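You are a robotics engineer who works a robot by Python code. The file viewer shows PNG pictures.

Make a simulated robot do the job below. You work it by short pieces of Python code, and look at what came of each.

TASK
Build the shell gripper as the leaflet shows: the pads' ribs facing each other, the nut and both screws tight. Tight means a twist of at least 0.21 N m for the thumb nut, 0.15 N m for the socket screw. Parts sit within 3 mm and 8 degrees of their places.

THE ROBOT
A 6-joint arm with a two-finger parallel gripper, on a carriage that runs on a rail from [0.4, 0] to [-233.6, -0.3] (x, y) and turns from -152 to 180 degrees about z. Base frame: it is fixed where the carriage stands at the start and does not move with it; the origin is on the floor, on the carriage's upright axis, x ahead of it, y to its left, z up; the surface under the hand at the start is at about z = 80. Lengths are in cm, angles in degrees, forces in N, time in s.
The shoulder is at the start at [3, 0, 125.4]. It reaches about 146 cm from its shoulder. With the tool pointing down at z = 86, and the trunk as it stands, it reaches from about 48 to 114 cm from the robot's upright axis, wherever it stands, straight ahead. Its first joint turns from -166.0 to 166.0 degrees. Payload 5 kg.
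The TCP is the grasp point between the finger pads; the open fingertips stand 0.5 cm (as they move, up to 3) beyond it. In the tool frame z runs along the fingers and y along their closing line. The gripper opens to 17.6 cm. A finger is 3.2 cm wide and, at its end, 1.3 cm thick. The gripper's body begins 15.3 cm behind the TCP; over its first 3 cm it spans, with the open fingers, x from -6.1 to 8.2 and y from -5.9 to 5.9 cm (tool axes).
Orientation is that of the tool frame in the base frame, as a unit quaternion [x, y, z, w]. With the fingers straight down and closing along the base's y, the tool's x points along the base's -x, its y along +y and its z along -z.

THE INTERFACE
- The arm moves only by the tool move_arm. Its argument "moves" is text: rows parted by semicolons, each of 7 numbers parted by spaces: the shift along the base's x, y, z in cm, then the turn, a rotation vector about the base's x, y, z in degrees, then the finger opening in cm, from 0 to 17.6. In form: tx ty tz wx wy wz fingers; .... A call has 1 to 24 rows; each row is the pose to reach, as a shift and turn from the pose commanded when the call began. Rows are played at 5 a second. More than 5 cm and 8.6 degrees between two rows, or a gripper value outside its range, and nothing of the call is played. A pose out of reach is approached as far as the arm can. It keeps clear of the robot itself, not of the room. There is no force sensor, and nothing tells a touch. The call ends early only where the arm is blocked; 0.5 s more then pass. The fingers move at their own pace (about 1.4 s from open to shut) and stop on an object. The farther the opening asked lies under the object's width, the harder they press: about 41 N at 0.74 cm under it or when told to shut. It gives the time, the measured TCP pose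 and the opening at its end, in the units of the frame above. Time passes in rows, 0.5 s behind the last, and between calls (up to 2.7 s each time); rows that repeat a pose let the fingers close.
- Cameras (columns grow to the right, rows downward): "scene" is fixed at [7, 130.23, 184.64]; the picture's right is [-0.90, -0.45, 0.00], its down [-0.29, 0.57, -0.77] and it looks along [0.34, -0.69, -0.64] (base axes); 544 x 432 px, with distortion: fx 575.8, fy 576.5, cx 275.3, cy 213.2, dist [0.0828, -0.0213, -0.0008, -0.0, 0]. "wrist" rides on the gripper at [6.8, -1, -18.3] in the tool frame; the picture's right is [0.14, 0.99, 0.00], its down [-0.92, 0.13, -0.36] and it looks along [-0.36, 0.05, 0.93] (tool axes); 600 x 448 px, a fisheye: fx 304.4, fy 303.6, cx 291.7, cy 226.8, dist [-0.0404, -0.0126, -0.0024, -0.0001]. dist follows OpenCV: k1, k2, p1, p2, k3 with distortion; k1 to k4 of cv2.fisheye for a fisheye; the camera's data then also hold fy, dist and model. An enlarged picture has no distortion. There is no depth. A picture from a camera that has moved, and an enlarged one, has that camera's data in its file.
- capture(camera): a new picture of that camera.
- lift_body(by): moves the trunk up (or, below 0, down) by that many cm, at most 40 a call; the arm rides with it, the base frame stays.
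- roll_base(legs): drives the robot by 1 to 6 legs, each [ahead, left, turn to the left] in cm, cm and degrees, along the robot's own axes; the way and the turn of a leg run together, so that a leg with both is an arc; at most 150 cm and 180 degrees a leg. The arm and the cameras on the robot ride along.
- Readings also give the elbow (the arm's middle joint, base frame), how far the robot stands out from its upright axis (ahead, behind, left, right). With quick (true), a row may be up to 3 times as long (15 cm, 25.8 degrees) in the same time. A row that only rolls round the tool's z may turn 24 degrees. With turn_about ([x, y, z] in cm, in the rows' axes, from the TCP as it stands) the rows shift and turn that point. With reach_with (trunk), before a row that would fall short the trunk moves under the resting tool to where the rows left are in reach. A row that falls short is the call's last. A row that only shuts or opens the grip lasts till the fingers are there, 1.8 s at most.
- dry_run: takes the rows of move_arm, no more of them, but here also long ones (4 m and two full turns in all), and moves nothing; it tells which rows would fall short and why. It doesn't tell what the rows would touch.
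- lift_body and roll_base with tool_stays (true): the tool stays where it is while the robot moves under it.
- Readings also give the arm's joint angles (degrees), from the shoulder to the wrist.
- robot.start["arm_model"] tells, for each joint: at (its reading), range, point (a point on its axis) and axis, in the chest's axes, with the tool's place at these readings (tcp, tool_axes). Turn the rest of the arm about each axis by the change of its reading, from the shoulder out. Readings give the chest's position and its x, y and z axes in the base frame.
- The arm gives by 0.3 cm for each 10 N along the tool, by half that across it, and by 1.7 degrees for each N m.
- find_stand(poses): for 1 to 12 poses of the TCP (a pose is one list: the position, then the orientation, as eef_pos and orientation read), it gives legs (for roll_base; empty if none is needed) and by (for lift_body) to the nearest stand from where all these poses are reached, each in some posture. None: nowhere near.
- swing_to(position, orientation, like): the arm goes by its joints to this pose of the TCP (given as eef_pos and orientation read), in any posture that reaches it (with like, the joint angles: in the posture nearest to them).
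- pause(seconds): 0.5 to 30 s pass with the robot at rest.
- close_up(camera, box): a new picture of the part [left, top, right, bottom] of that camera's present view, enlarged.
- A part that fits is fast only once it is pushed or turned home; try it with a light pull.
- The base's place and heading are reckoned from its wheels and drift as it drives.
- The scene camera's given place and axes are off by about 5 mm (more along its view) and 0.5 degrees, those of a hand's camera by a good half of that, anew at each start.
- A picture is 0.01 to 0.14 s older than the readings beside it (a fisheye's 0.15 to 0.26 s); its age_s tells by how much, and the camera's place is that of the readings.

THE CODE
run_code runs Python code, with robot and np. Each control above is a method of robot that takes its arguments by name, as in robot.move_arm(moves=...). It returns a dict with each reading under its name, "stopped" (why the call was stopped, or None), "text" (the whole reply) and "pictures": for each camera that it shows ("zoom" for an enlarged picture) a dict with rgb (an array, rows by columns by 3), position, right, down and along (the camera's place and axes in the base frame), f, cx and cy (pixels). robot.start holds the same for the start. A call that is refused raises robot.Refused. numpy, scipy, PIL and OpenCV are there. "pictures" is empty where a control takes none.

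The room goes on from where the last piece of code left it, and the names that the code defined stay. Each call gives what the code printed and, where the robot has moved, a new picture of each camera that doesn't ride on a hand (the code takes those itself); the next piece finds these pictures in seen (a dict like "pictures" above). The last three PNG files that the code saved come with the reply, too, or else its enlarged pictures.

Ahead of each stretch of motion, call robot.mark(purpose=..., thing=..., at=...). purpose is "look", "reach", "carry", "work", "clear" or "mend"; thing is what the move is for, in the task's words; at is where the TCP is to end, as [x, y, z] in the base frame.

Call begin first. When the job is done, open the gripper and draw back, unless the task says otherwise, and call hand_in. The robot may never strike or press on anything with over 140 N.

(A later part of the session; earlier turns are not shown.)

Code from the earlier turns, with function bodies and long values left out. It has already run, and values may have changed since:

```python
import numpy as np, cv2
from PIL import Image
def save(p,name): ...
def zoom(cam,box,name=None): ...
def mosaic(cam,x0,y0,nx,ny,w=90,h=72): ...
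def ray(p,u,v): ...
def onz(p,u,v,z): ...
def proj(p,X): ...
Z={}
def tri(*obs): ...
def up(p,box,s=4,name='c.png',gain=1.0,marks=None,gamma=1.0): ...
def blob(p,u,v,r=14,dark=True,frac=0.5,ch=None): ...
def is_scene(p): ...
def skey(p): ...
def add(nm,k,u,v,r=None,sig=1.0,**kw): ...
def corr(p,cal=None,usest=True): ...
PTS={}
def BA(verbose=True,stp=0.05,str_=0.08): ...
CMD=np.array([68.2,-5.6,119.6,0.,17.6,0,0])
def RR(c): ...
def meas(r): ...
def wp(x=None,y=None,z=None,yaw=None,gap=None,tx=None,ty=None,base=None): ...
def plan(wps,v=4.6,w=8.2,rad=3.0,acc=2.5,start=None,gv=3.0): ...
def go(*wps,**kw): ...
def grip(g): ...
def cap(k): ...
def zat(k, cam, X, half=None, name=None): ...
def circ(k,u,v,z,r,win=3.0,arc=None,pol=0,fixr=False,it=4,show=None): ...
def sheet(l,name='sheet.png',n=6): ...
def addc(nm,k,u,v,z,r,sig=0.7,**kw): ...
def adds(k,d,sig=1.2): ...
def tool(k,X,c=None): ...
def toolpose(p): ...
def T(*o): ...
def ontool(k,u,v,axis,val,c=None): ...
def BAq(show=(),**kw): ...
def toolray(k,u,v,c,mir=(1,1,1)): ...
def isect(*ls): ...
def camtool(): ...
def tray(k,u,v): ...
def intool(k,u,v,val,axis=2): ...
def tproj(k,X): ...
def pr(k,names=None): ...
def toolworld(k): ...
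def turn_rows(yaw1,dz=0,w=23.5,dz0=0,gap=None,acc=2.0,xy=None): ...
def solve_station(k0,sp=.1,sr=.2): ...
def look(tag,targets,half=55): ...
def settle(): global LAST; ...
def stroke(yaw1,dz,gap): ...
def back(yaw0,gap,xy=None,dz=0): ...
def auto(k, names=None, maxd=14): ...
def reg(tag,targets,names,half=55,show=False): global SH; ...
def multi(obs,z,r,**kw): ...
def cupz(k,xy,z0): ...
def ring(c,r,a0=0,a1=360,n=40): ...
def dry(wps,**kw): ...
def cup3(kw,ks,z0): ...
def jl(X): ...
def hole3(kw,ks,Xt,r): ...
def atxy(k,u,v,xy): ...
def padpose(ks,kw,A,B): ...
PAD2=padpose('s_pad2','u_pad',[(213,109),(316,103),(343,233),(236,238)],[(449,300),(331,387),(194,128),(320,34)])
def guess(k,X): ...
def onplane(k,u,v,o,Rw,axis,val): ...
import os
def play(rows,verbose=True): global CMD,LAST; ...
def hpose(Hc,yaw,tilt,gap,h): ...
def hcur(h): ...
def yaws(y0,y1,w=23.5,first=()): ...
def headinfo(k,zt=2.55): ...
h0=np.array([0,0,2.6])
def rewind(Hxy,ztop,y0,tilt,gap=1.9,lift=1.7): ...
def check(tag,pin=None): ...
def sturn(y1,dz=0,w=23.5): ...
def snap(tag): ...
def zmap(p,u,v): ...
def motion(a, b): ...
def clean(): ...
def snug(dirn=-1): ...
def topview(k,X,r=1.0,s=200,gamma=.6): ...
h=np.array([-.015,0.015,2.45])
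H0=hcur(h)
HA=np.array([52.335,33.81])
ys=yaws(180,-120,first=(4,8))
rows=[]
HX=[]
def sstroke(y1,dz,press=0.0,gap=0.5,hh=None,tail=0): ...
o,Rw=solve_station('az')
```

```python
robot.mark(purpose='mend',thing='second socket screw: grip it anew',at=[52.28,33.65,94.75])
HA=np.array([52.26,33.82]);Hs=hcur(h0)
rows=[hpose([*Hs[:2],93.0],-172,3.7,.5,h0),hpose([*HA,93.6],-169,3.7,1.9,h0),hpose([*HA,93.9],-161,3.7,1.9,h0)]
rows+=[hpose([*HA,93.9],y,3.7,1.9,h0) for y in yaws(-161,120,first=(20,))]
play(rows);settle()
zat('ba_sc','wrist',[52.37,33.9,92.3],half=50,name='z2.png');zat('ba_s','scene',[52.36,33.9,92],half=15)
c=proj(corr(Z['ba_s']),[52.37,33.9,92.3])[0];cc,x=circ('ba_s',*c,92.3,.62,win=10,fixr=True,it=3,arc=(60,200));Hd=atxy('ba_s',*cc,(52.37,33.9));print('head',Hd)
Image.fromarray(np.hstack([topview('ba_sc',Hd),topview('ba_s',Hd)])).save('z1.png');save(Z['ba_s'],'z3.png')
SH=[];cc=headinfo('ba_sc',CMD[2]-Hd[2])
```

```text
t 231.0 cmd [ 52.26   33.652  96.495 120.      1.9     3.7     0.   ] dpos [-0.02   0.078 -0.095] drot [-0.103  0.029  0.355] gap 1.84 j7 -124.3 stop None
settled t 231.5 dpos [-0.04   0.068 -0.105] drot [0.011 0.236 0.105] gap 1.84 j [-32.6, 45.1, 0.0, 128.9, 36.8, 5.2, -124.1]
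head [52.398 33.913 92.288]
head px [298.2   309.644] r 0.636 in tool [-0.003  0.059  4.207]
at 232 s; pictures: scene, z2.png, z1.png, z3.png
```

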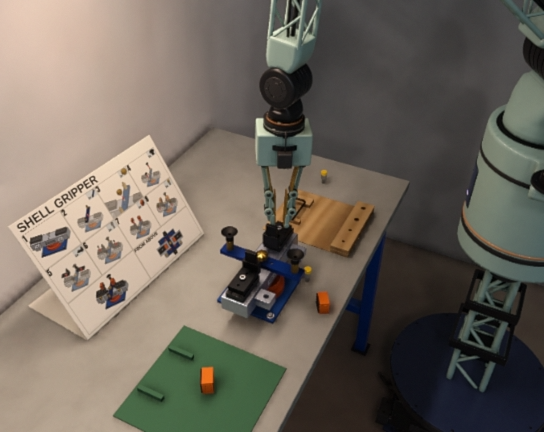

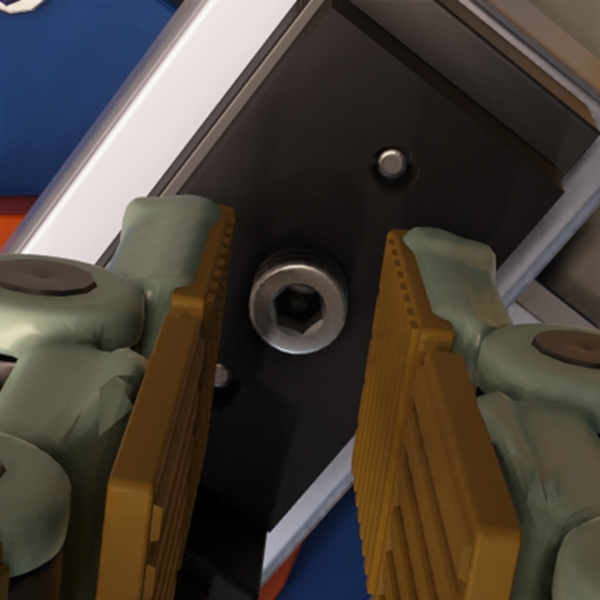

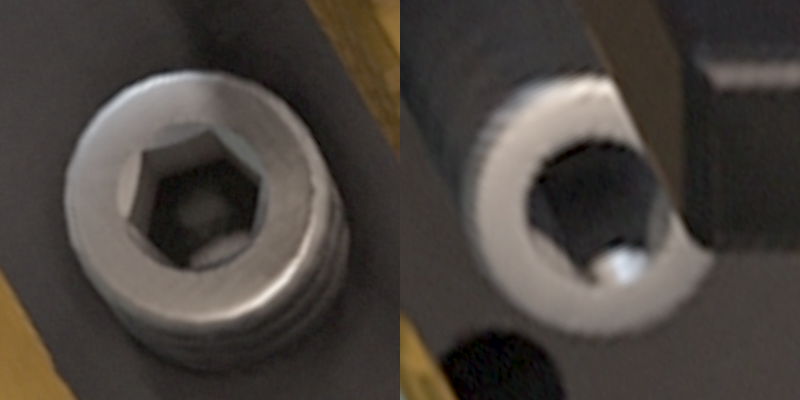

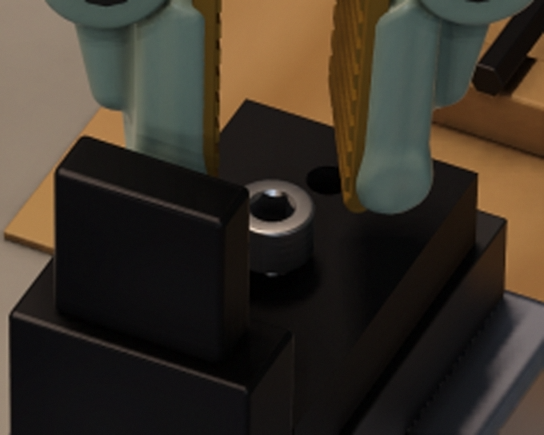

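```python
play([hpose([*HA,z],y,3.7,1.9,h0) for z,y in [(93.3,124),(92.5,129),(92.14,130)]])
robot.mark(purpose='work',thing='second socket screw: turn it in',at=[52.27,33.65,94.6])
grip(.5);check('bb0')
sturn(-170,-0.105);settle();check('bb1');sheet(HX[-2:],'z1.png');zat('bb_s','scene',[52.36,33.9,93],half=36,name='z3.png');
```

```text
t 232.6 cmd [ 52.26   33.652  94.735 130.      1.9     3.7     0.   ] dpos [0.02  0.008 0.075] drot [0.037 0.147 0.206] gap 1.84 j7 -147.8 stop None
t 233.5 cmd [ 52.26   33.652  94.735 130.      0.5     3.7     0.   ] dpos [0.05  0.038 0.125] drot [0.039 0.152 0.054] gap 1.16 j7 -148.0 stop None
head px [281.008 338.129] r 0.617 in tool [-0.123  0.016  2.55 ]
t 237.9 cmd [  52.26    33.652   94.63  -170.       0.5      3.7      0.   ] dpos [0.03  0.028 0.2  ] drot [ 0.127 -0.344 -0.37 ] gap 1.16 j7 144.1 stop None
settled t 238.4 dpos [0.03  0.028 0.2  ] drot [ 0.127 -0.344 -0.37 ] gap 1.16 j [-32.7, 46.8, 0.0, 129.0, 59.0, 3.5, 144.2]
head px [275.186 314.971] r 0.639 in tool [-0.061  0.01   2.55 ]
at 238 s; pictures: scene, z1.png, z3.png
```

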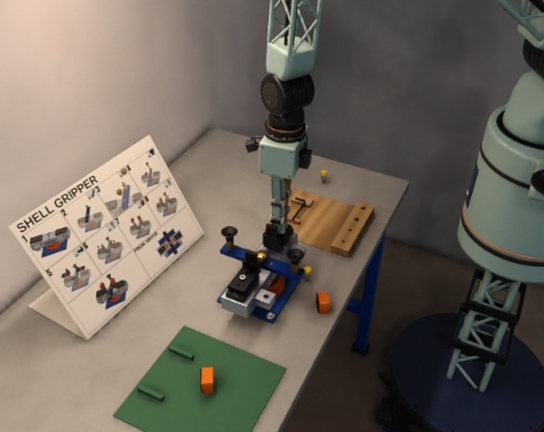

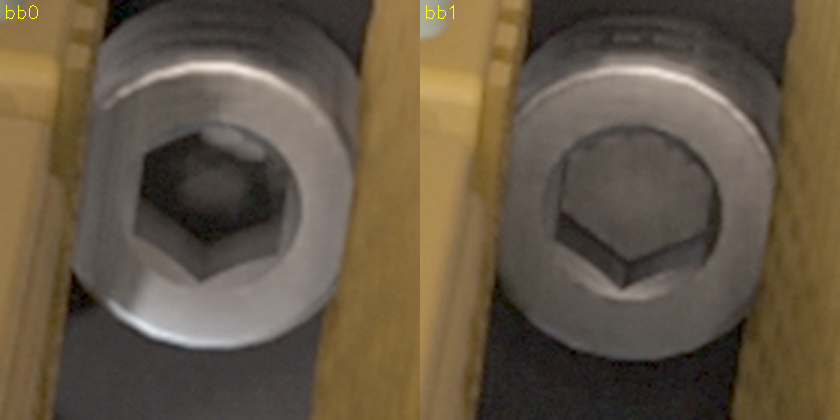

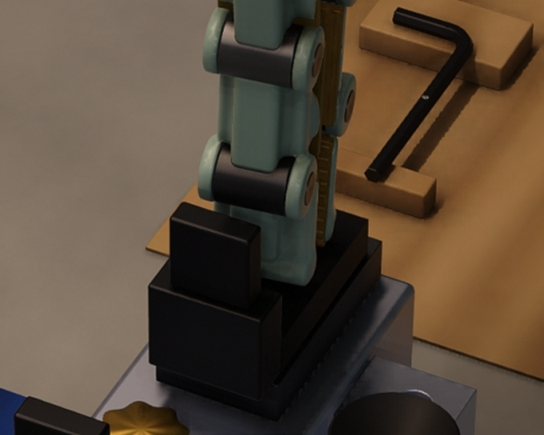

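```python
look('bc',[[52.35,43,89.3],[47,51.6,87.8]]);os.remove('look.png')
SH=[];auto('bc_0',['pinP','pinM']);auto('bc_1',['portB']);o,Rw=solve_station('bc')
def rewindA(z,y0=130,tilt=3.7):
    Hs=hcur(h0);y=CMD[3]
    rows=[wp(gap=1.7),hpose([*Hs[:2],Hs[2]+.9],y+2,3.7,1.7,h0),hpose([*HA,Hs[2]+1.8],y+9,3.7,1.7,h0)]
    rows+=[hpose([*HA,Hs[2]+1.8],q,3.7,2.0,h0) for q in yaws(y+9,y0-8,first=(20,))]
    rows+=[hpose([*HA,z+dz],q,3.7+(tilt-3.7)*f,2.0,h0) for dz,q,f in [(1.1,y0-3,.5),(.35,y0,1),(0,y0,1)]]
    play(rows)
HA=np.array([52.24,33.86])
rewindA(92.02);settle();check('bd0');zat('bd_s','scene',[52.36,33.9,92],half=15,name='z3.png')
c=proj(corr(Z['bd_s']),[52.37,33.9,92.18])[0];cc,x=circ('bd_s',*c,92.18,.62,win=8,fixr=True,it=3,arc=(100,200));print('head',atxy('bd_s',*cc,(52.37,33.9)))
zat('bd_sc','wrist',[52.37,33.9,92.3],half=50,name='z2.png')
```

```text
bc_0 1310 {'cA3': (567.6, 529.2), 'cB1': (47.8, 118.4), 'cB2': (24.0, 355.3), 'pinM': (308.5, 456.0), 'pinP': (358.2, 185.7), 'stud': (298.8, 339.0)}
bc_1 954 {'holeB': (293.5, 130.4), 'portB': (365.6, 329.3), 'cB1': (460.9, 93.2), 'cB2': (443.6, 265.6), 'pBi': (348.1, 158.6), 'pBo': (180.0, 104.6), 'qB1': (414.9, 396.5), 'qB2': (308.5, 363.9)}
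station [ 0.001 -0.006  0.025  0.035  0.032  0.043] {'pinP': 0.2, 'pinM': 0.1, 'portB': 0.1}
tool [52.373 33.756 94.662] minus cmd [0.113 0.104 0.032] [ 0.168 -0.27  -0.326]
t 243.6 cmd [ 52.24   33.692  94.615 130.      2.      3.7     0.   ] dpos [ 0.06   0.118 -0.095] drot [ 0.089  0.261 -0.095] gap 1.96 j7 -149.0 stop None
settled t 244.1 dpos [ 0.06   0.098 -0.065] drot [ 0.089  0.261 -0.095] gap 1.96 j [-32.6, 47.0, 0.0, 128.6, 51.8, 4.1, -149.0]
head px [274.484 338.89 ] r 0.641 in tool [-0.055 -0.001  2.55 ]
head [52.401 33.915 92.175]
at 244 s; pictures: scene, z3.png, z2.png
```

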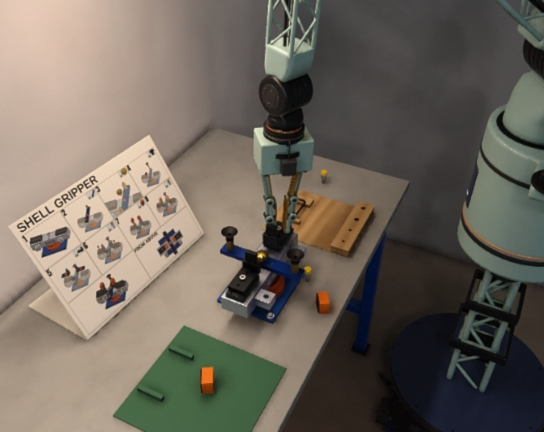

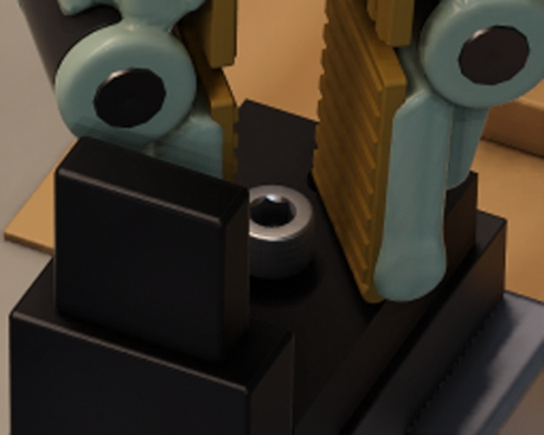

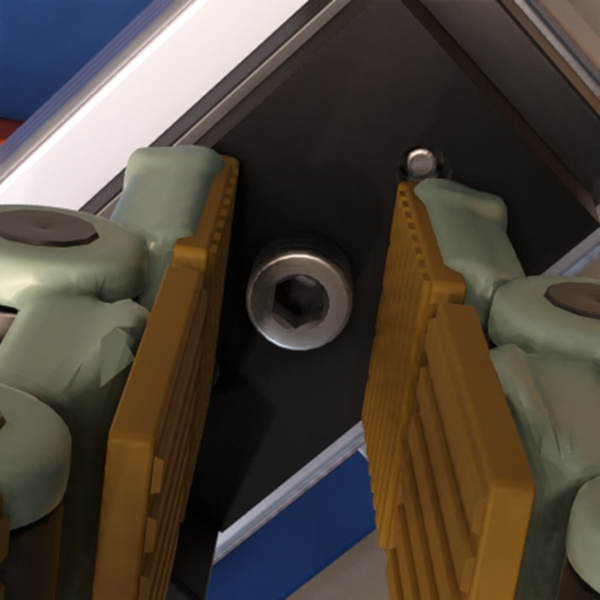

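```python
sstroke(-170,-0.08);settle();check('be');sheet(HX[-3:],'z1.png')
```

```text
t 249.0 cmd [  52.24    33.692   94.535 -170.       0.5      3.7      0.   ] dpos [-0.03   0.078 -0.015] drot [ 0.004 -0.236 -0.48 ] gap 1.14 j7 144.4 stop None
settled t 249.5 dpos [-0.03   0.078 -0.015] drot [-0.006 -0.122 -0.477] gap 1.14 j [-32.6, 46.9, 0.0, 129.0, 58.8, 3.6, 144.5]
head px [281.816 316.502] r 0.637 in tool [-0.001  0.01   2.55 ]
at 250 s; pictures: scene, z1.png
```

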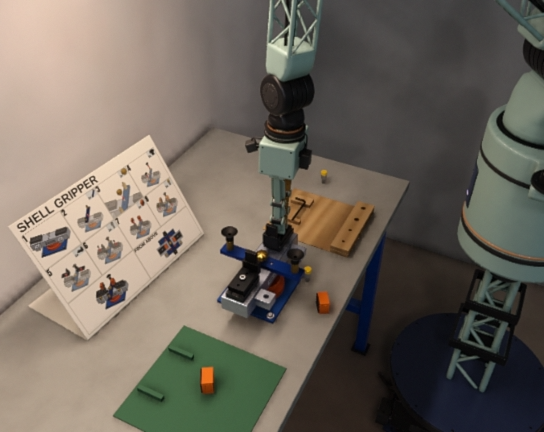

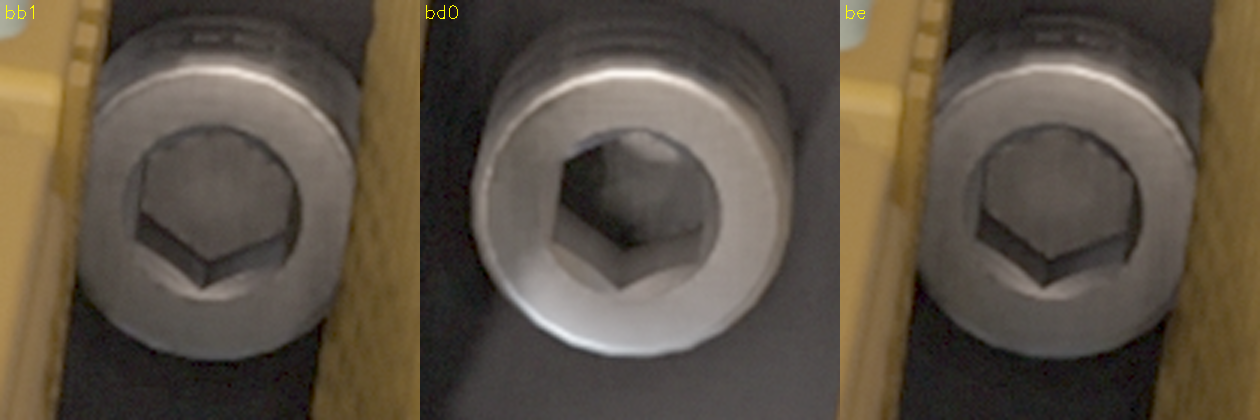

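```python
Hs=hcur(h0);HA2=np.array([52.3,33.83])
rows=[wp(gap=1.7),hpose([*Hs[:2],Hs[2]+.9],-168,3.7,1.7,h0),hpose([*HA,Hs[2]+1.8],-161,3.7,1.7,h0)]
rows+=[hpose([*HA,Hs[2]+1.8],q,3.7,2.0,h0) for q in (-141,-119,-97,-84)]
rows+=[hpose([*HA2,91.9+dz],q,t,2.0,h0) for dz,q,t in [(1.6,-76,2.7),(1.1,-68,1.7),(.6,-62,.8),(.15,-59,0),(0,-58,0)]]
play(rows);settle();cc=check('bf0');zat('bf_s','scene',[52.36,33.9,92],half=15,name='z3.png')
c=proj(corr(Z['bf_s']),[52.37,33.9,92.07])[0];c2,x=circ('bf_s',*c,92.07,.62,win=8,fixr=True,it=3,arc=(100,200));print('head',atxy('bf_s',*c2,(52.37,33.9)))
zat('bf_sc','wrist',[52.37,33.9,92.3],half=50,name='z2.png')
```

```text
t 252.7 cmd [ 52.3   33.83  94.5  -58.     2.     0.     0.  ] dpos [-0.03  0.1   0.  ] drot [0.156 0.045 0.102] gap 1.96 j7 90.4 stop None
settled t 253.2 dpos [-0.02  0.09  0.  ] drot [0.311 0.089 0.002] gap 1.96 j [-34.4, 47.3, 0.0, 127.2, 1.8, 5.4, 90.5]
head px [300.282 332.979] r 0.613 in tool [-0.138  0.026  2.55 ]
head [52.396 33.912 92.078]
at 253 s; pictures: scene, z3.png, z2.png
```

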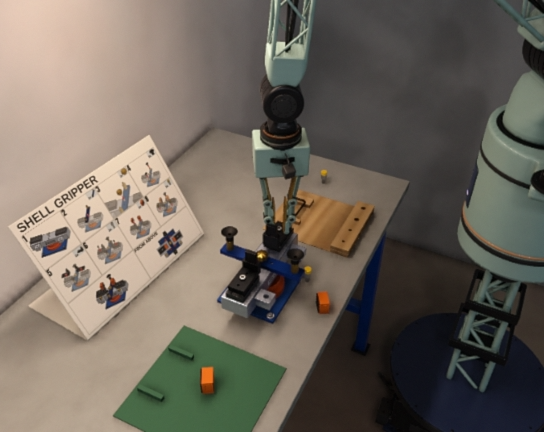

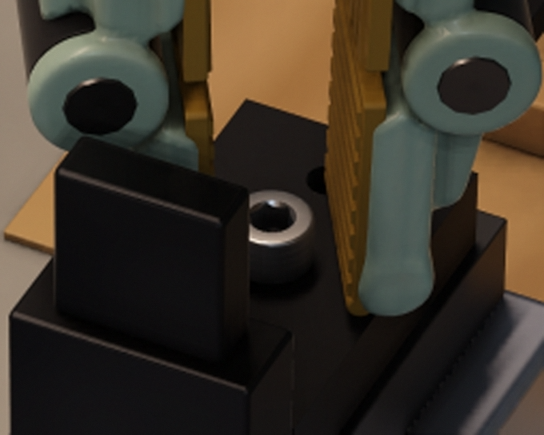

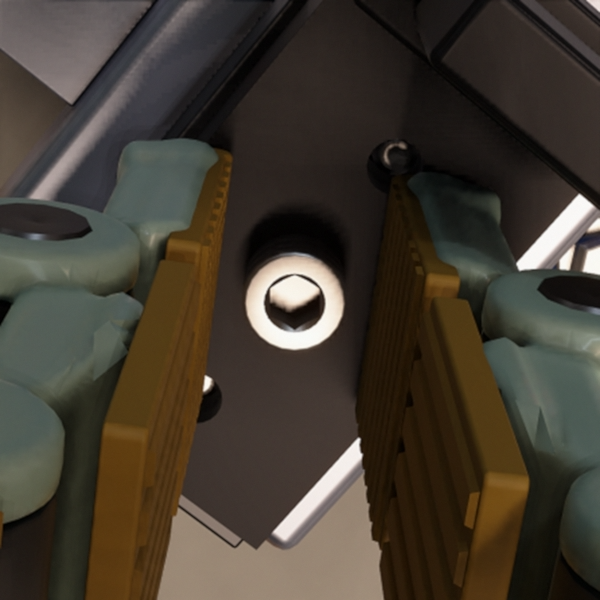

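```python
hh=np.array([-.1,0,2.45]);Hs=hcur(hh)
play([wp(gap=.5)]+[hpose(Hs,y,0,.5,hh) for y in -58-np.cumsum([4,12,14,14,12,6,.6,.6,.6,.6])]);snap('i1');settle();snap('i2');check('bf1');motion('i1','i2');sheet(HX[-2:],'z1.png');clean()
```

```text
t 255.9 cmd [  52.407   33.83    94.5   -122.4      0.5      0.       0.   ] dpos [-0.097  0.04  -0.01 ] drot [-0.457 -0.12   0.142] gap 1.15 j7 160.6 stop None
settled t 256.4 dpos [-0.087  0.01   0.01 ] drot [ 0.1    0.055 -0.214] gap 1.15 j [-34.4, 47.2, 0.0, 127.0, 1.1, 5.9, 155.8]
head px [284.667 342.352] r 0.629 in tool [-0.109 -0.017  2.55 ]
i1 -> i2 n 136 shift [-0.008  0.018  0.009] turn [-0.32  -0.178 -1.241] sd yaw 0.007 median res 0.34
at 256 s; pictures: scene, z1.png
```

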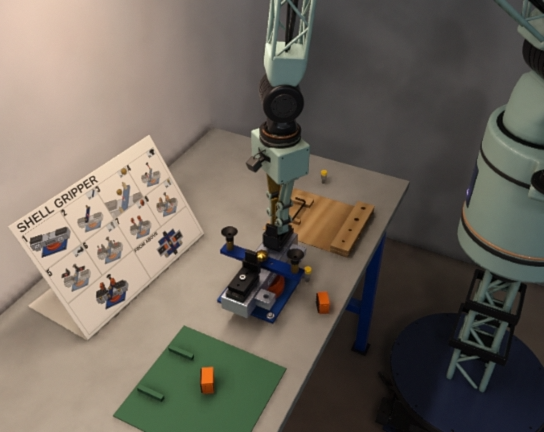

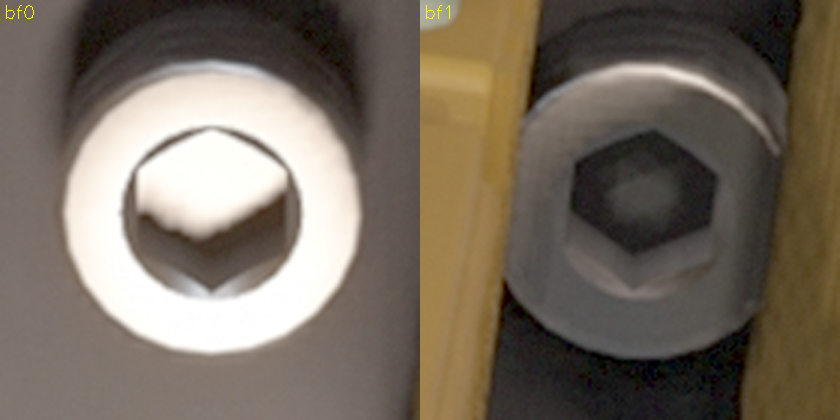

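```python
Hc=np.array([*HA2,91.9])
play([wp(gap=1.9)]+[hpose(Hc,y,0,1.9,h0) for y in (-116,-100,-82,-67,-62.4)])
hh=np.array([-.1,0,2.45]);Hs=hcur(hh)
play([wp(gap=.5)]+[hpose(Hs,y,0,.5,hh) for y in -62.4-np.cumsum([4,10,10,8,4,.6,.6,.6,.6])]);snap('j1');settle();snap('j2');check('bf2');motion('j1','j2');sheet(HX[-2:],'z1.png');clean()
```

```text
t 258.4 cmd [ 52.3   33.83  94.5  -62.4    1.9    0.     0.  ] dpos [ 0.06 -0.1  -0.04] drot [-0.098  0.059  0.138] gap 1.87 j7 97.8 stop None
t 260.9 cmd [  52.365   33.84    94.5   -100.8      0.5      0.       0.   ] dpos [ 0.025 -0.09   0.   ] drot [-0.219  0.265  0.411] gap 1.12 j7 135.0 stop None
settled t 261.5 dpos [ 0.025 -0.09   0.01 ] drot [-0.058  0.249  0.177] gap 1.12 j [-34.5, 47.3, 0.0, 126.9, -0.4, 6.1, 135.6]
head px [296.783 335.041] r 0.614 in tool [-0.078  0.05   2.55 ]
j1 -> j2 n 156 shift [-0.006 -0.006  0.019] turn [ 0.076 -0.181 -1.145] sd yaw 0.005 median res 0.24
at 261 s; pictures: scene, z1.png
```

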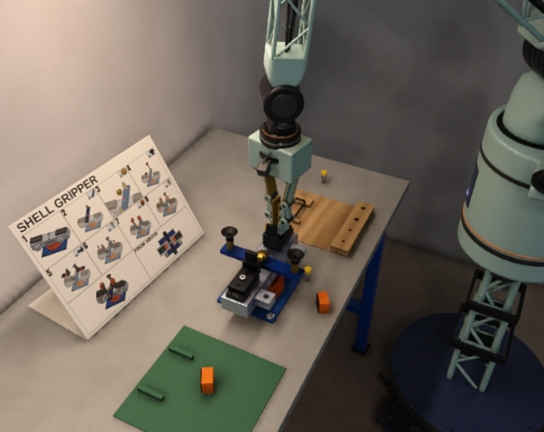

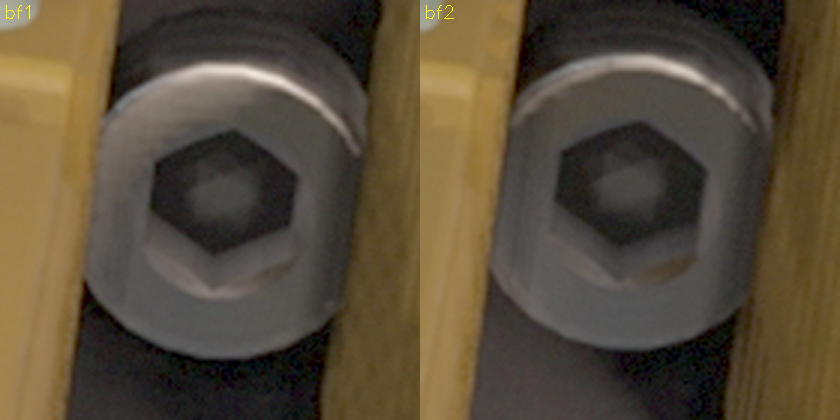

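```python
play([hpose(Hs,y,0,.5,hh) for y in -100.8-np.cumsum([4,8,7,4,.6,.6,.6,.6])]);snap('k1');settle();snap('k2');check('bf3');motion('k1','k2');sheet(HX[-3:],'z1.png');clean()
```

```text
t 263.3 cmd [  52.405   33.822   94.5   -126.2      0.5      0.       0.   ] dpos [-0.065  0.038 -0.04 ] drot [0.256 0.001 0.201] gap 1.17 j7 159.0 stop None
settled t 263.8 dpos [-0.065  0.048 -0.04 ] drot [0.    0.    0.201] gap 1.17 j [-34.5, 47.2, 0.0, 127.1, -0.2, 5.7, 160.7]
head px [306.723 340.216] r 0.621 in tool [-0.069  0.023  2.55 ]
k1 -> k2 n 134 shift [ 0.006  0.006 -0.008] turn [-0.031  0.189 -0.476] sd yaw 0.007 median res 0.29
at 264 s; pictures: scene, z1.png
```

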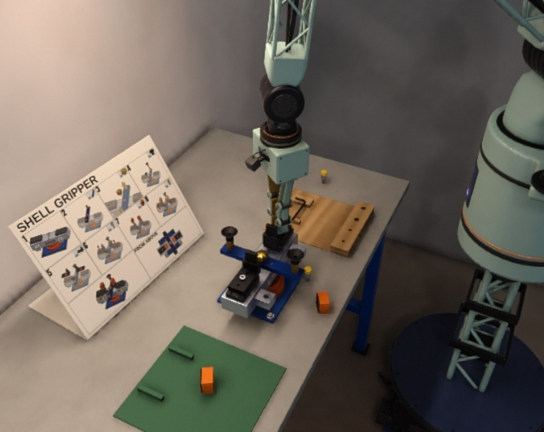

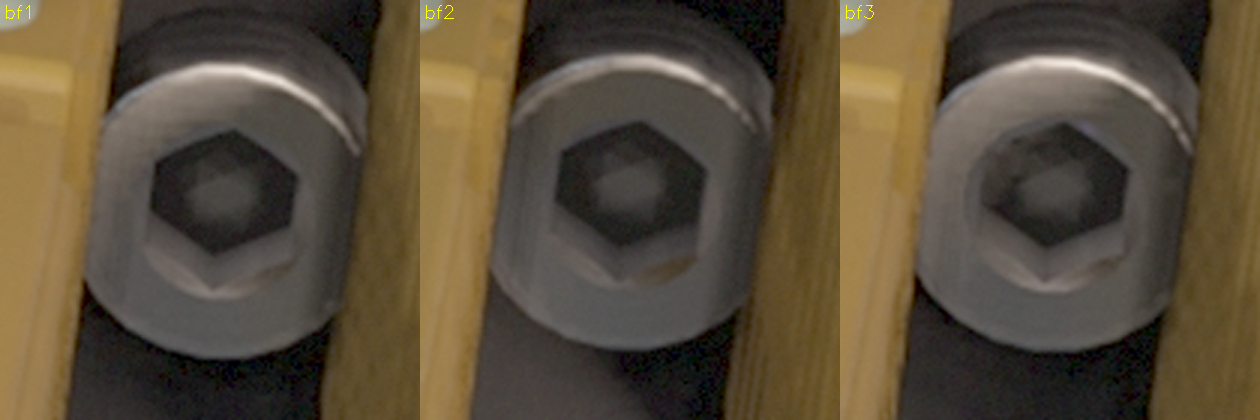

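```python
grip(1.9);snap('k3');motion('k2','k3')
play([hpose(Hc,y,0,1.9,h0) for y in (-120,-104,-86,-71,-66.2)])
zat('bg_s','scene',[52.36,33.9,92],half=15,name='z3.png')
c=proj(corr(Z['bg_s']),[52.37,33.9,92.04])[0];c2,x=circ('bg_s',*c,92.04,.62,win=8,fixr=True,it=3,arc=(100,200));print('head',atxy('bg_s',*c2,(52.37,33.9)))
Hs=hcur(hh)
play([wp(gap=.5)]+[hpose(Hs,y,0,.5,hh) for y in -66.2-np.cumsum([4,10,10,8,4,.6,.6,.6,.6])]);snap('l1');settle();snap('l2');check('bf4');motion('l1','l2');sheet(HX[-2:],'z1.png');clean()
```

```text
t 264.4 cmd [  52.405   33.822   94.5   -126.2      1.9      0.       0.   ] dpos [-0.005 -0.152 -0.15 ] drot [0.    0.    0.099] gap 1.9 j7 160.5 stop None
k2 -> k3 n 128 shift [ 0.06  -0.017  0.015] turn [ 0.021  0.015 -0.027] sd yaw 0.007 median res 0.14
t 265.7 cmd [ 52.3   33.83  94.5  -66.2    1.9    0.     0.  ] dpos [-0.06 -0.08 -0.11] drot [ 0.033 -0.159  0.123] gap 1.9 j7 100.8 stop None
head [52.436 33.931 92.085]
t 268.3 cmd [  52.366   33.835   94.5   -104.6      0.5      0.       0.   ] dpos [-0.096 -0.065 -0.06 ] drot [ 0.07  -0.091  0.31 ] gap 1.17 j7 138.5 stop None
settled t 268.8 dpos [-0.096 -0.055 -0.06 ] drot [-0.091 -0.07   0.059] gap 1.17 j [-34.5, 47.2, 0.0, 127.1, -1.0, 5.7, 140.0]
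head px [296.203 342.249] r 0.612 in tool [-0.099  0.045  2.55 ]
l1 -> l2 n 150 shift [ 0.007 -0.001  0.009] turn [-0.076  0.121 -0.445] sd yaw 0.005 median res 0.28
at 269 s; pictures: scene, z3.png, z1.png
```

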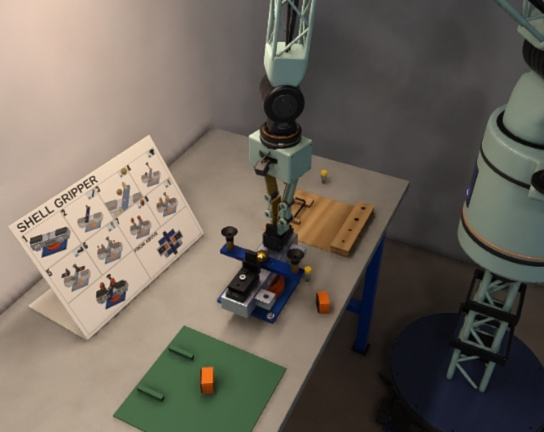

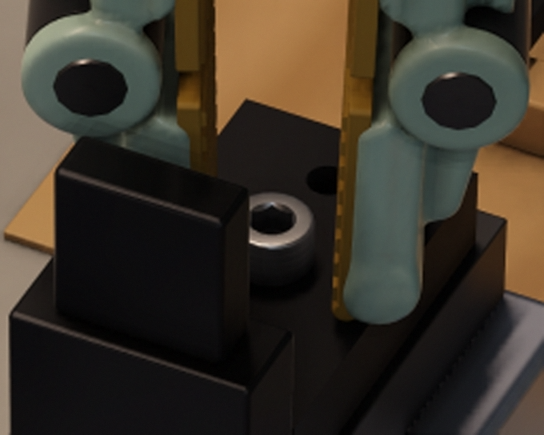

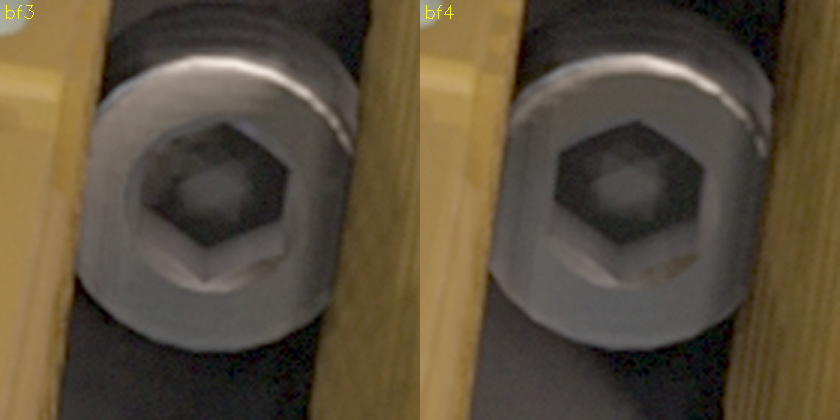

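```python
play([hpose(Hs,y,0,.5,hh) for y in -104.6-np.cumsum([4,7,6,4,.6,.6,.6,.6])]);snap('n1');settle();snap('n2');check('bf5');motion('n1','n2');sheet(HX[-3:],'z1.png');clean()
```

```text
t 270.5 cmd [  52.402   33.817   94.5   -128.       0.5      0.       0.   ] dpos [-0.042  0.063  0.01 ] drot [ 0.203 -0.156  0.208] gap 1.17 j7 161.6 stop None
settled t 271.0 dpos [-0.032  0.073  0.01 ] drot [0.103 0.05  0.208] gap 1.17 j [-34.4, 47.2, 0.0, 127.1, 1.0, 5.6, 161.3]
head px [287.564 335.486] r 0.622 in tool [-0.094  0.018  2.55 ]
n1 -> n2 n 125 shift [-0.007 -0.006 -0.001] turn [ 0.142 -0.207 -0.872] sd yaw 0.01 median res 0.49
at 271 s; pictures: scene, z1.png
```

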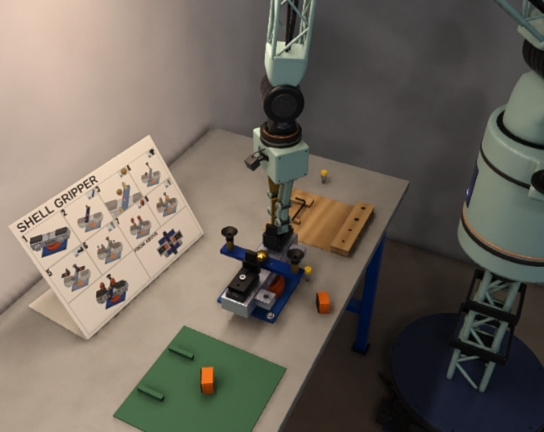

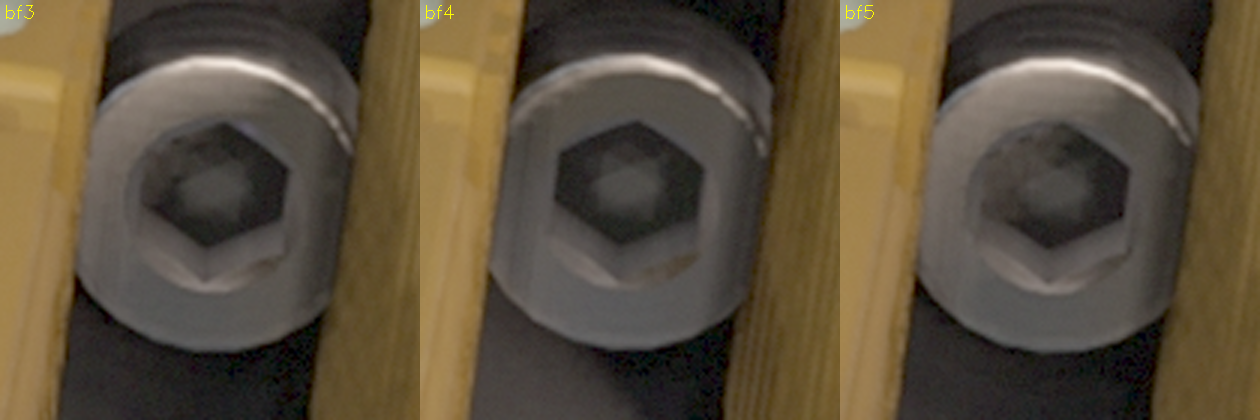

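```python
grip(1.9);snap('n3');motion('n2','n3')
play([hpose(Hc,y,0,1.9,h0) for y in (-122,-106,-88,-72,-66)])
zat('bh_s','scene',[52.36,33.9,92],half=15);check('bf6')
Hs=hcur(hh)
play([wp(gap=.5)]+[hpose(Hs,y,0,.5,hh) for y in -66-np.cumsum([4,9,9,5,.6,.6,.6,.6])]);snap('o1');settle();snap('o2');check('bf7');motion('o1','o2');sheet(HX[-3:],'z1.png');clean()
Image.fromarray(np.hstack([up(Z[k],[220,170,340,310],4,None,gamma=.5) for k in ['bf_s','bg_s','bh_s']])).save('z2.png')
```

```text
t 271.7 cmd [  52.402   33.817   94.5   -128.       1.9      0.       0.   ] dpos [ 0.028 -0.007 -0.1  ] drot [-0.05   0.103  0.105] gap 1.87 j7 160.6 stop None
n2 -> n3 n 123 shift [ 0.14   0.029 -0.129] turn [-0.052  0.131 -0.065] sd yaw 0.009 median res 0.35
t 273.1 cmd [ 52.3   33.83  94.5  -66.     1.9    0.     0.  ] dpos [ 0.16  0.02 -0.09] drot [-0.034  0.159  0.082] gap 1.87 j7 100.2 stop None
head px [294.612 335.052] r 0.612 in tool [-0.082  0.023  2.55 ]
t 275.6 cmd [ 52.35   33.838  94.5   -95.4     0.5     0.      0.   ] dpos [0.05  0.032 0.05 ] drot [ 0.478 -0.185  0.294] gap 1.21 j7 125.9 stop None
settled t 276.1 dpos [0.06  0.072 0.06 ] drot [-0.177 -0.316  0.048] gap 1.15 j [-34.6, 47.2, 0.0, 127.0, -3.3, 5.8, 133.2]
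head px [301.752 329.155] r 0.611 in tool [-0.086  0.038  2.55 ]
o1 -> o2 n 160 shift [-0.    -0.009  0.024] turn [ 0.11   0.031 -0.585] sd yaw 0.006 median res 0.29
at 276 s; pictures: scene, z1.png, z2.png
```

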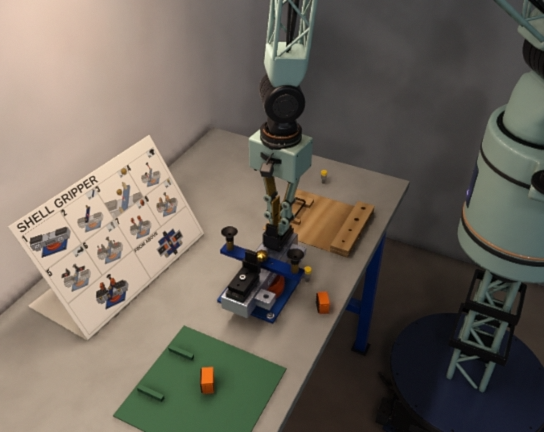

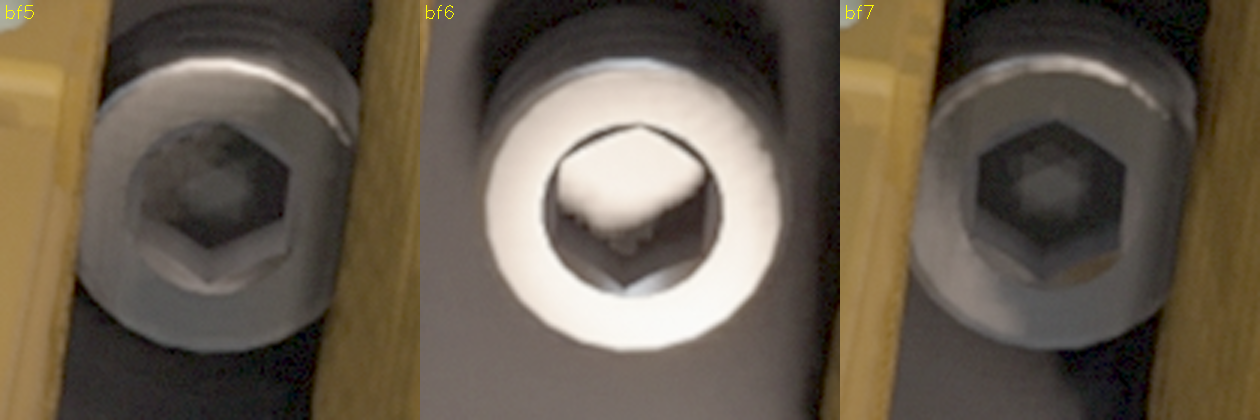

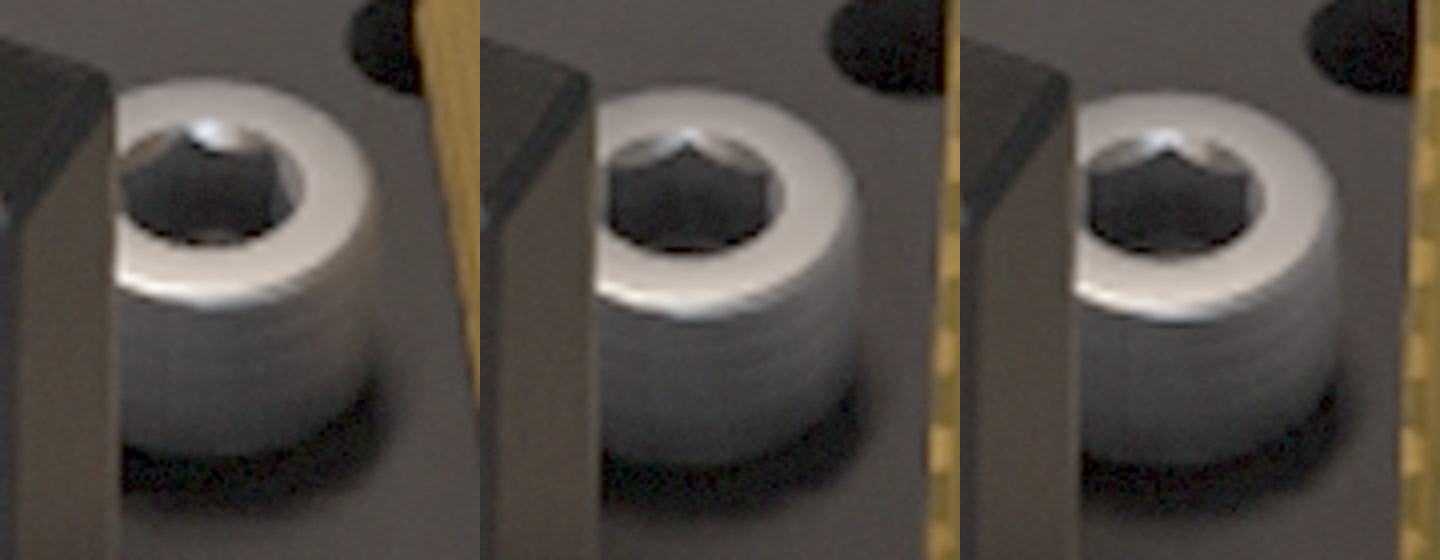

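```python
SH=[]
def sock(k,xy,z):
    c=proj(corr(Z[k]),[*xy,z])[0];c2,x=circ(k,*c,z,.39,win=7,fixr=True,it=2,pol=1,arc=(40,220));c2,x=circ(k,*c2,z,.39,win=2.5,pol=1,arc=(40,220),fixr=True,show=SH);return atxy(k,*c2,xy)
def hol(k,xy,z):
    c=proj(corr(Z[k]),[*xy,z])[0];c2,x=circ(k,*c,z,.33,win=6,fixr=True,it=2,pol=1);c2,x=circ(k,*c2,z,.33,win=2.5,pol=1,fixr=True,show=SH);return atxy(k,*c2,xy)
for k in ['ba_s','bf_s','bg_s','bh_s']: print(k,sock(k,PTS['holeA'][:2],92.28 if k=='ba_s' else 92.05))
print('jaw A',hol('ba_s',PTS['pAo'][:2],91.28))
for k in ['at_s','at_s3','au_s']: print(k,sock(k,PTS['holeB'][:2],92.08))
print('jaw B',hol('au_s',PTS['pBo'][:2],91.28));sheet(SH)
```

```text
ba_s [52.365 33.907 92.347]
bf_s [52.362 33.906 92.133]
bg_s [52.365 33.908 92.093]
bh_s [52.375 33.912 92.097]
jaw A [52.358 31.916 91.331]
at_s [52.287 52.302 92.349]
at_s3 [52.358 52.345 92.087]
au_s [52.359 52.345 92.086]
jaw B [52.366 54.378 91.342]
at 276 s; pictures: sheet.png
```

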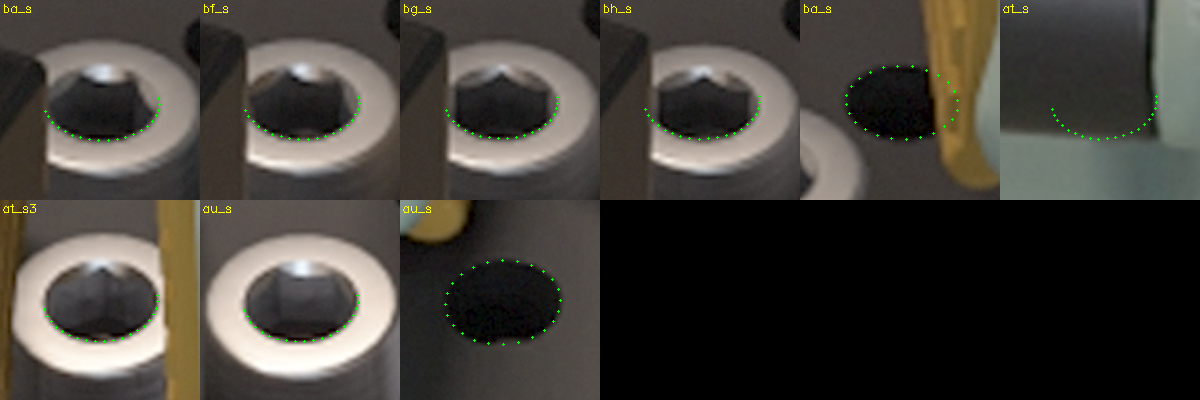

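```python
play([hpose(Hs,y,0,.5,hh) for y in -95.4-np.cumsum([4,10,10,6,.6,.6,.6,.6])]);snap('p1');settle();snap('p2');check('bf8');motion('p1','p2');sheet(HX[-3:],'z1.png');clean()
```

```text
t 278.0 cmd [  52.402   33.818   94.5   -127.8      0.5      0.       0.   ] dpos [0.058 0.192 0.   ] drot [-0.817  0.365  0.111] gap 1.3 j7 165.8 stop None
settled t 278.5 dpos [ 0.048  0.162 -0.01 ] drot [0.052 0.153 0.008] gap 1.3 j [-34.5, 47.3, 0.0, 126.9, 0.7, 6.0, 161.6]
head px [293.709 336.134] r 0.643 in tool [-0.097  0.014  2.55 ]
p1 -> p2 n 121 shift [ 0.001  0.026 -0.019] turn [-0.548  0.157 -1.18 ] sd yaw 0.011 median res 0.46
at 278 s; pictures: scene, z1.png
```

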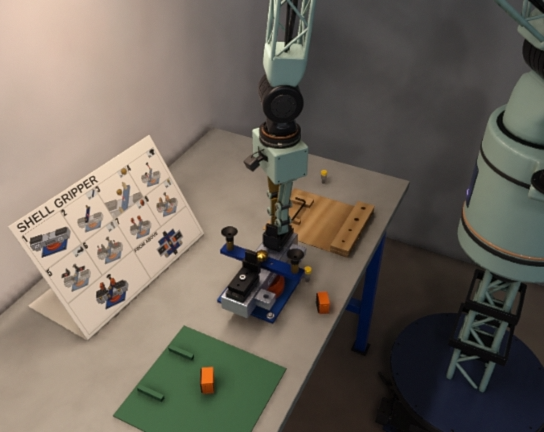

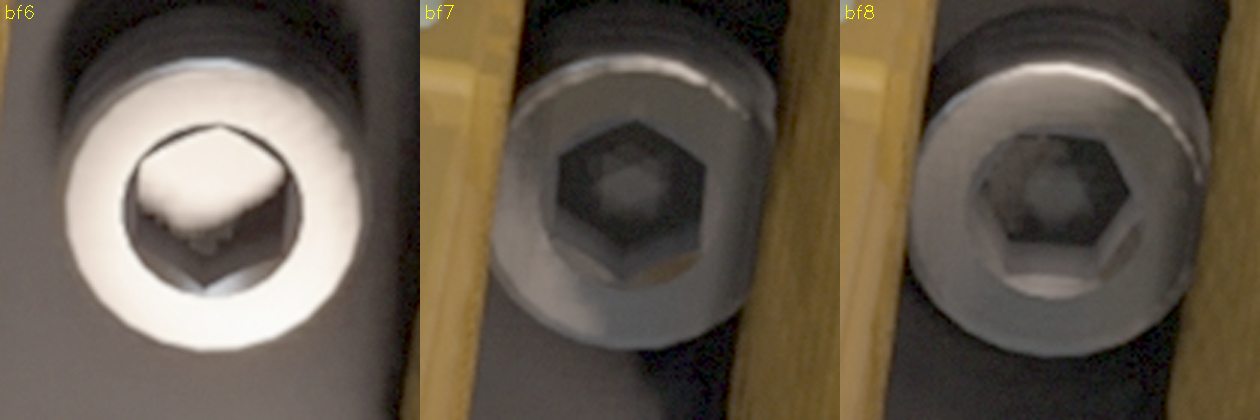

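```python
robot.mark(purpose='clear',thing='second socket screw',at=[52.3,33.8,100])
grip(1.9)
robot.mark(purpose='reach',thing='first pad',at=[36.58,42.27,84.4])
W=[wp(z=101,yaw=-92,gap=1.9),wp(36.52,42.19,100.5,31.9,5.2),wp(36.52,42.19,84.4,31.9,5.2)]
dry(W,rad=[2,2])
go(*W,rad=[2,2]);settle()
save(cap('ca'),'z1.png');zat('ca_p','wrist',PAD2,half=55,name='z2.png');zat('ca_s','scene',PAD2,half=36,name='z3.png')
```

```text
t 279.1 cmd [  52.402   33.818   94.5   -127.8      1.9      0.       0.   ] dpos [ 0.098 -0.068 -0.04 ] drot [-0.307  0.105 -0.249] gap 1.88 j7 163.4 stop None
26 every row is in reach
t 282.2 cmd [ 45.098  37.668 100.77  -35.016   3.418   0.      0.   ] dpos [-0.078  0.032  0.01 ] drot [ 0.075 -0.144 -0.006] gap 3.45 j7 77.3 stop None
t 285.2 cmd [36.52 42.19 84.4  31.9   5.2   0.    0.  ] dpos [ 0.1  -0.01 -0.07] drot [-0.11  -0.031  0.148] gap 5.17 j7 19.1 stop None
settled t 285.7 dpos [ 0.08 -0.02 -0.05] drot [-0.079 -0.142  0.148] gap 5.17 j [-51.5, 57.2, 0.0, 132.1, 0.4, -9.2, 19.1]
at 286 s; pictures: scene, z1.png, z2.png, z3.png
```

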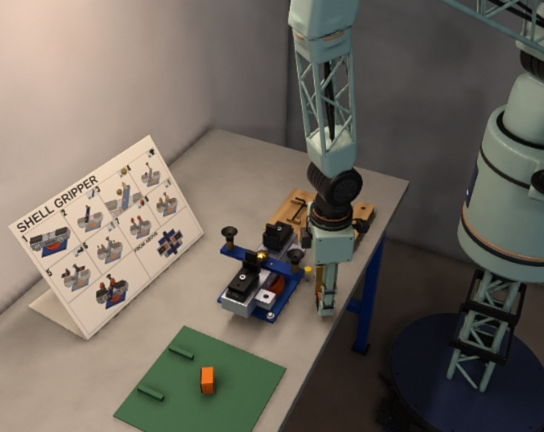

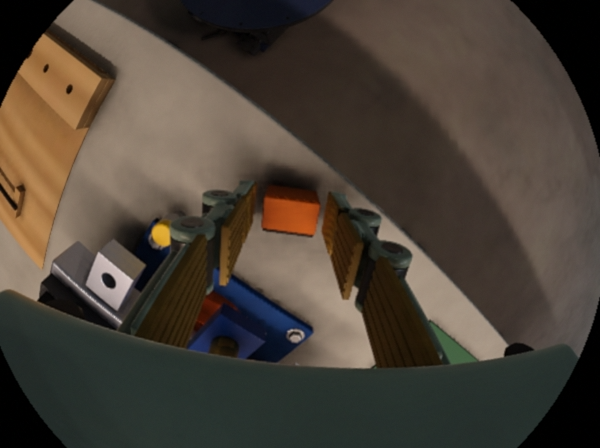

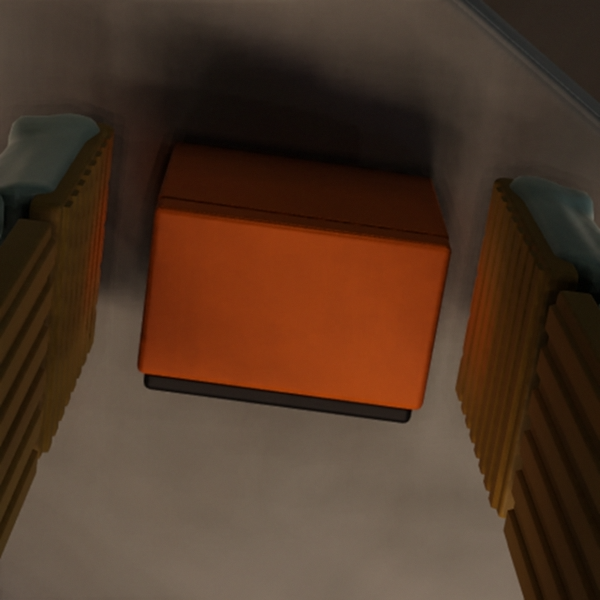

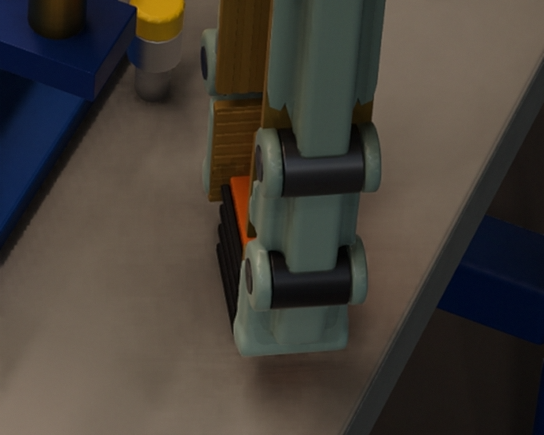

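```python
grip(3.0)
zat('cb_p','wrist',PAD2,half=55)
P=np.array([intool('ca_p',*uv,1.2) for uv in [(157,208),(451,246),(423,410),(138,371)]]);print(P,P.mean(0))
ty=38.09+P.mean(0)[0]+0.16-0.08
robot.mark(purpose='carry',thing='first pad onto the jaw, ribs toward the middle',at=[52.36,38.25,97.8])
go(wp(z=103),wp(52.32,ty,103.5,90),wp(52.32,ty,101.1,90),rad=[4,1.5]);settle()
zat('cc_p','wrist',CMD[:3]+[0,0,-3.5],half=60,name='z2.png');zat('cc_s','scene',[52.36,38.1,96],half=25,name='z3.png')
look('cc',[[47,34.6,87.8],[52.35,32,91],[47,51.6,87.8]]);
```

```text
t 286.8 cmd [36.52 42.19 84.4  31.9   3.    0.    0.  ] dpos [ 0.08 -0.03 -0.05] drot [-0.079 -0.142  0.148] gap 3.75 j7 19.0 stop None
[[ 1.031 -1.81   1.2  ]
 [ 1.043  1.963  1.2  ]
 [-1.247  1.981  1.2  ]
 [-1.207 -1.826  1.2  ]] [-0.095  0.077  1.2  ]
t 290.1 cmd [ 52.32   38.075 101.1    90.      3.      0.      0.   ] dpos [0.12  0.135 0.01 ] drot [ 0.081  0.081 -0.162] gap 3.75 j7 -53.0 stop None
settled t 290.6 dpos [0.07  0.105 0.   ] drot [ 0.243  0.243 -0.162] gap 3.75 j [-37.6, 41.7, 0.0, 124.2, 1.0, 14.1, -53.1]
cc_0 1428 {'holeA': (35.1, 269.8), 'portA': (279.7, 328.9), 'cA2': (177.0, 72.5), 'cA3': (112.7, 478.0), 'pAi': (21.7, 376.4), 'pAo': (50.3, 166.2), 'qA1': (366.2, 264.0), 'qA2': (335.1, 409.6), 'cup2h': (551.4, 117.6), 'sc2': (560.3, 429.6)}
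cc_1 1377 {'holeA': (280.0, 424.8), 'portA': (515.9, 481.8), 'cA1': (200.7, 202.4), 'cA2': (416.9, 234.6), 'cA4': (157.4, 599.7), 'pAi': (267.1, 527.7), 'pAo': (294.6, 324.9), 'qA1': (599.3, 419.3), 'qA2': (569.3, 559.7), 'nut0': (477.7, 145.7)}
cc_2 1504 {'holeB': (62.6, 327.1), 'portB': (291.0, 277.3), 'cB2': (178.1, 191.0), 'pBi': (71.0, 276.3), 'pBo': (51.6, 421.5), 'qB1': (365.6, 229.9), 'qB2': (343.2, 336.9)}
at 291 s; pictures: scene, z2.png, z3.png, look.png
```

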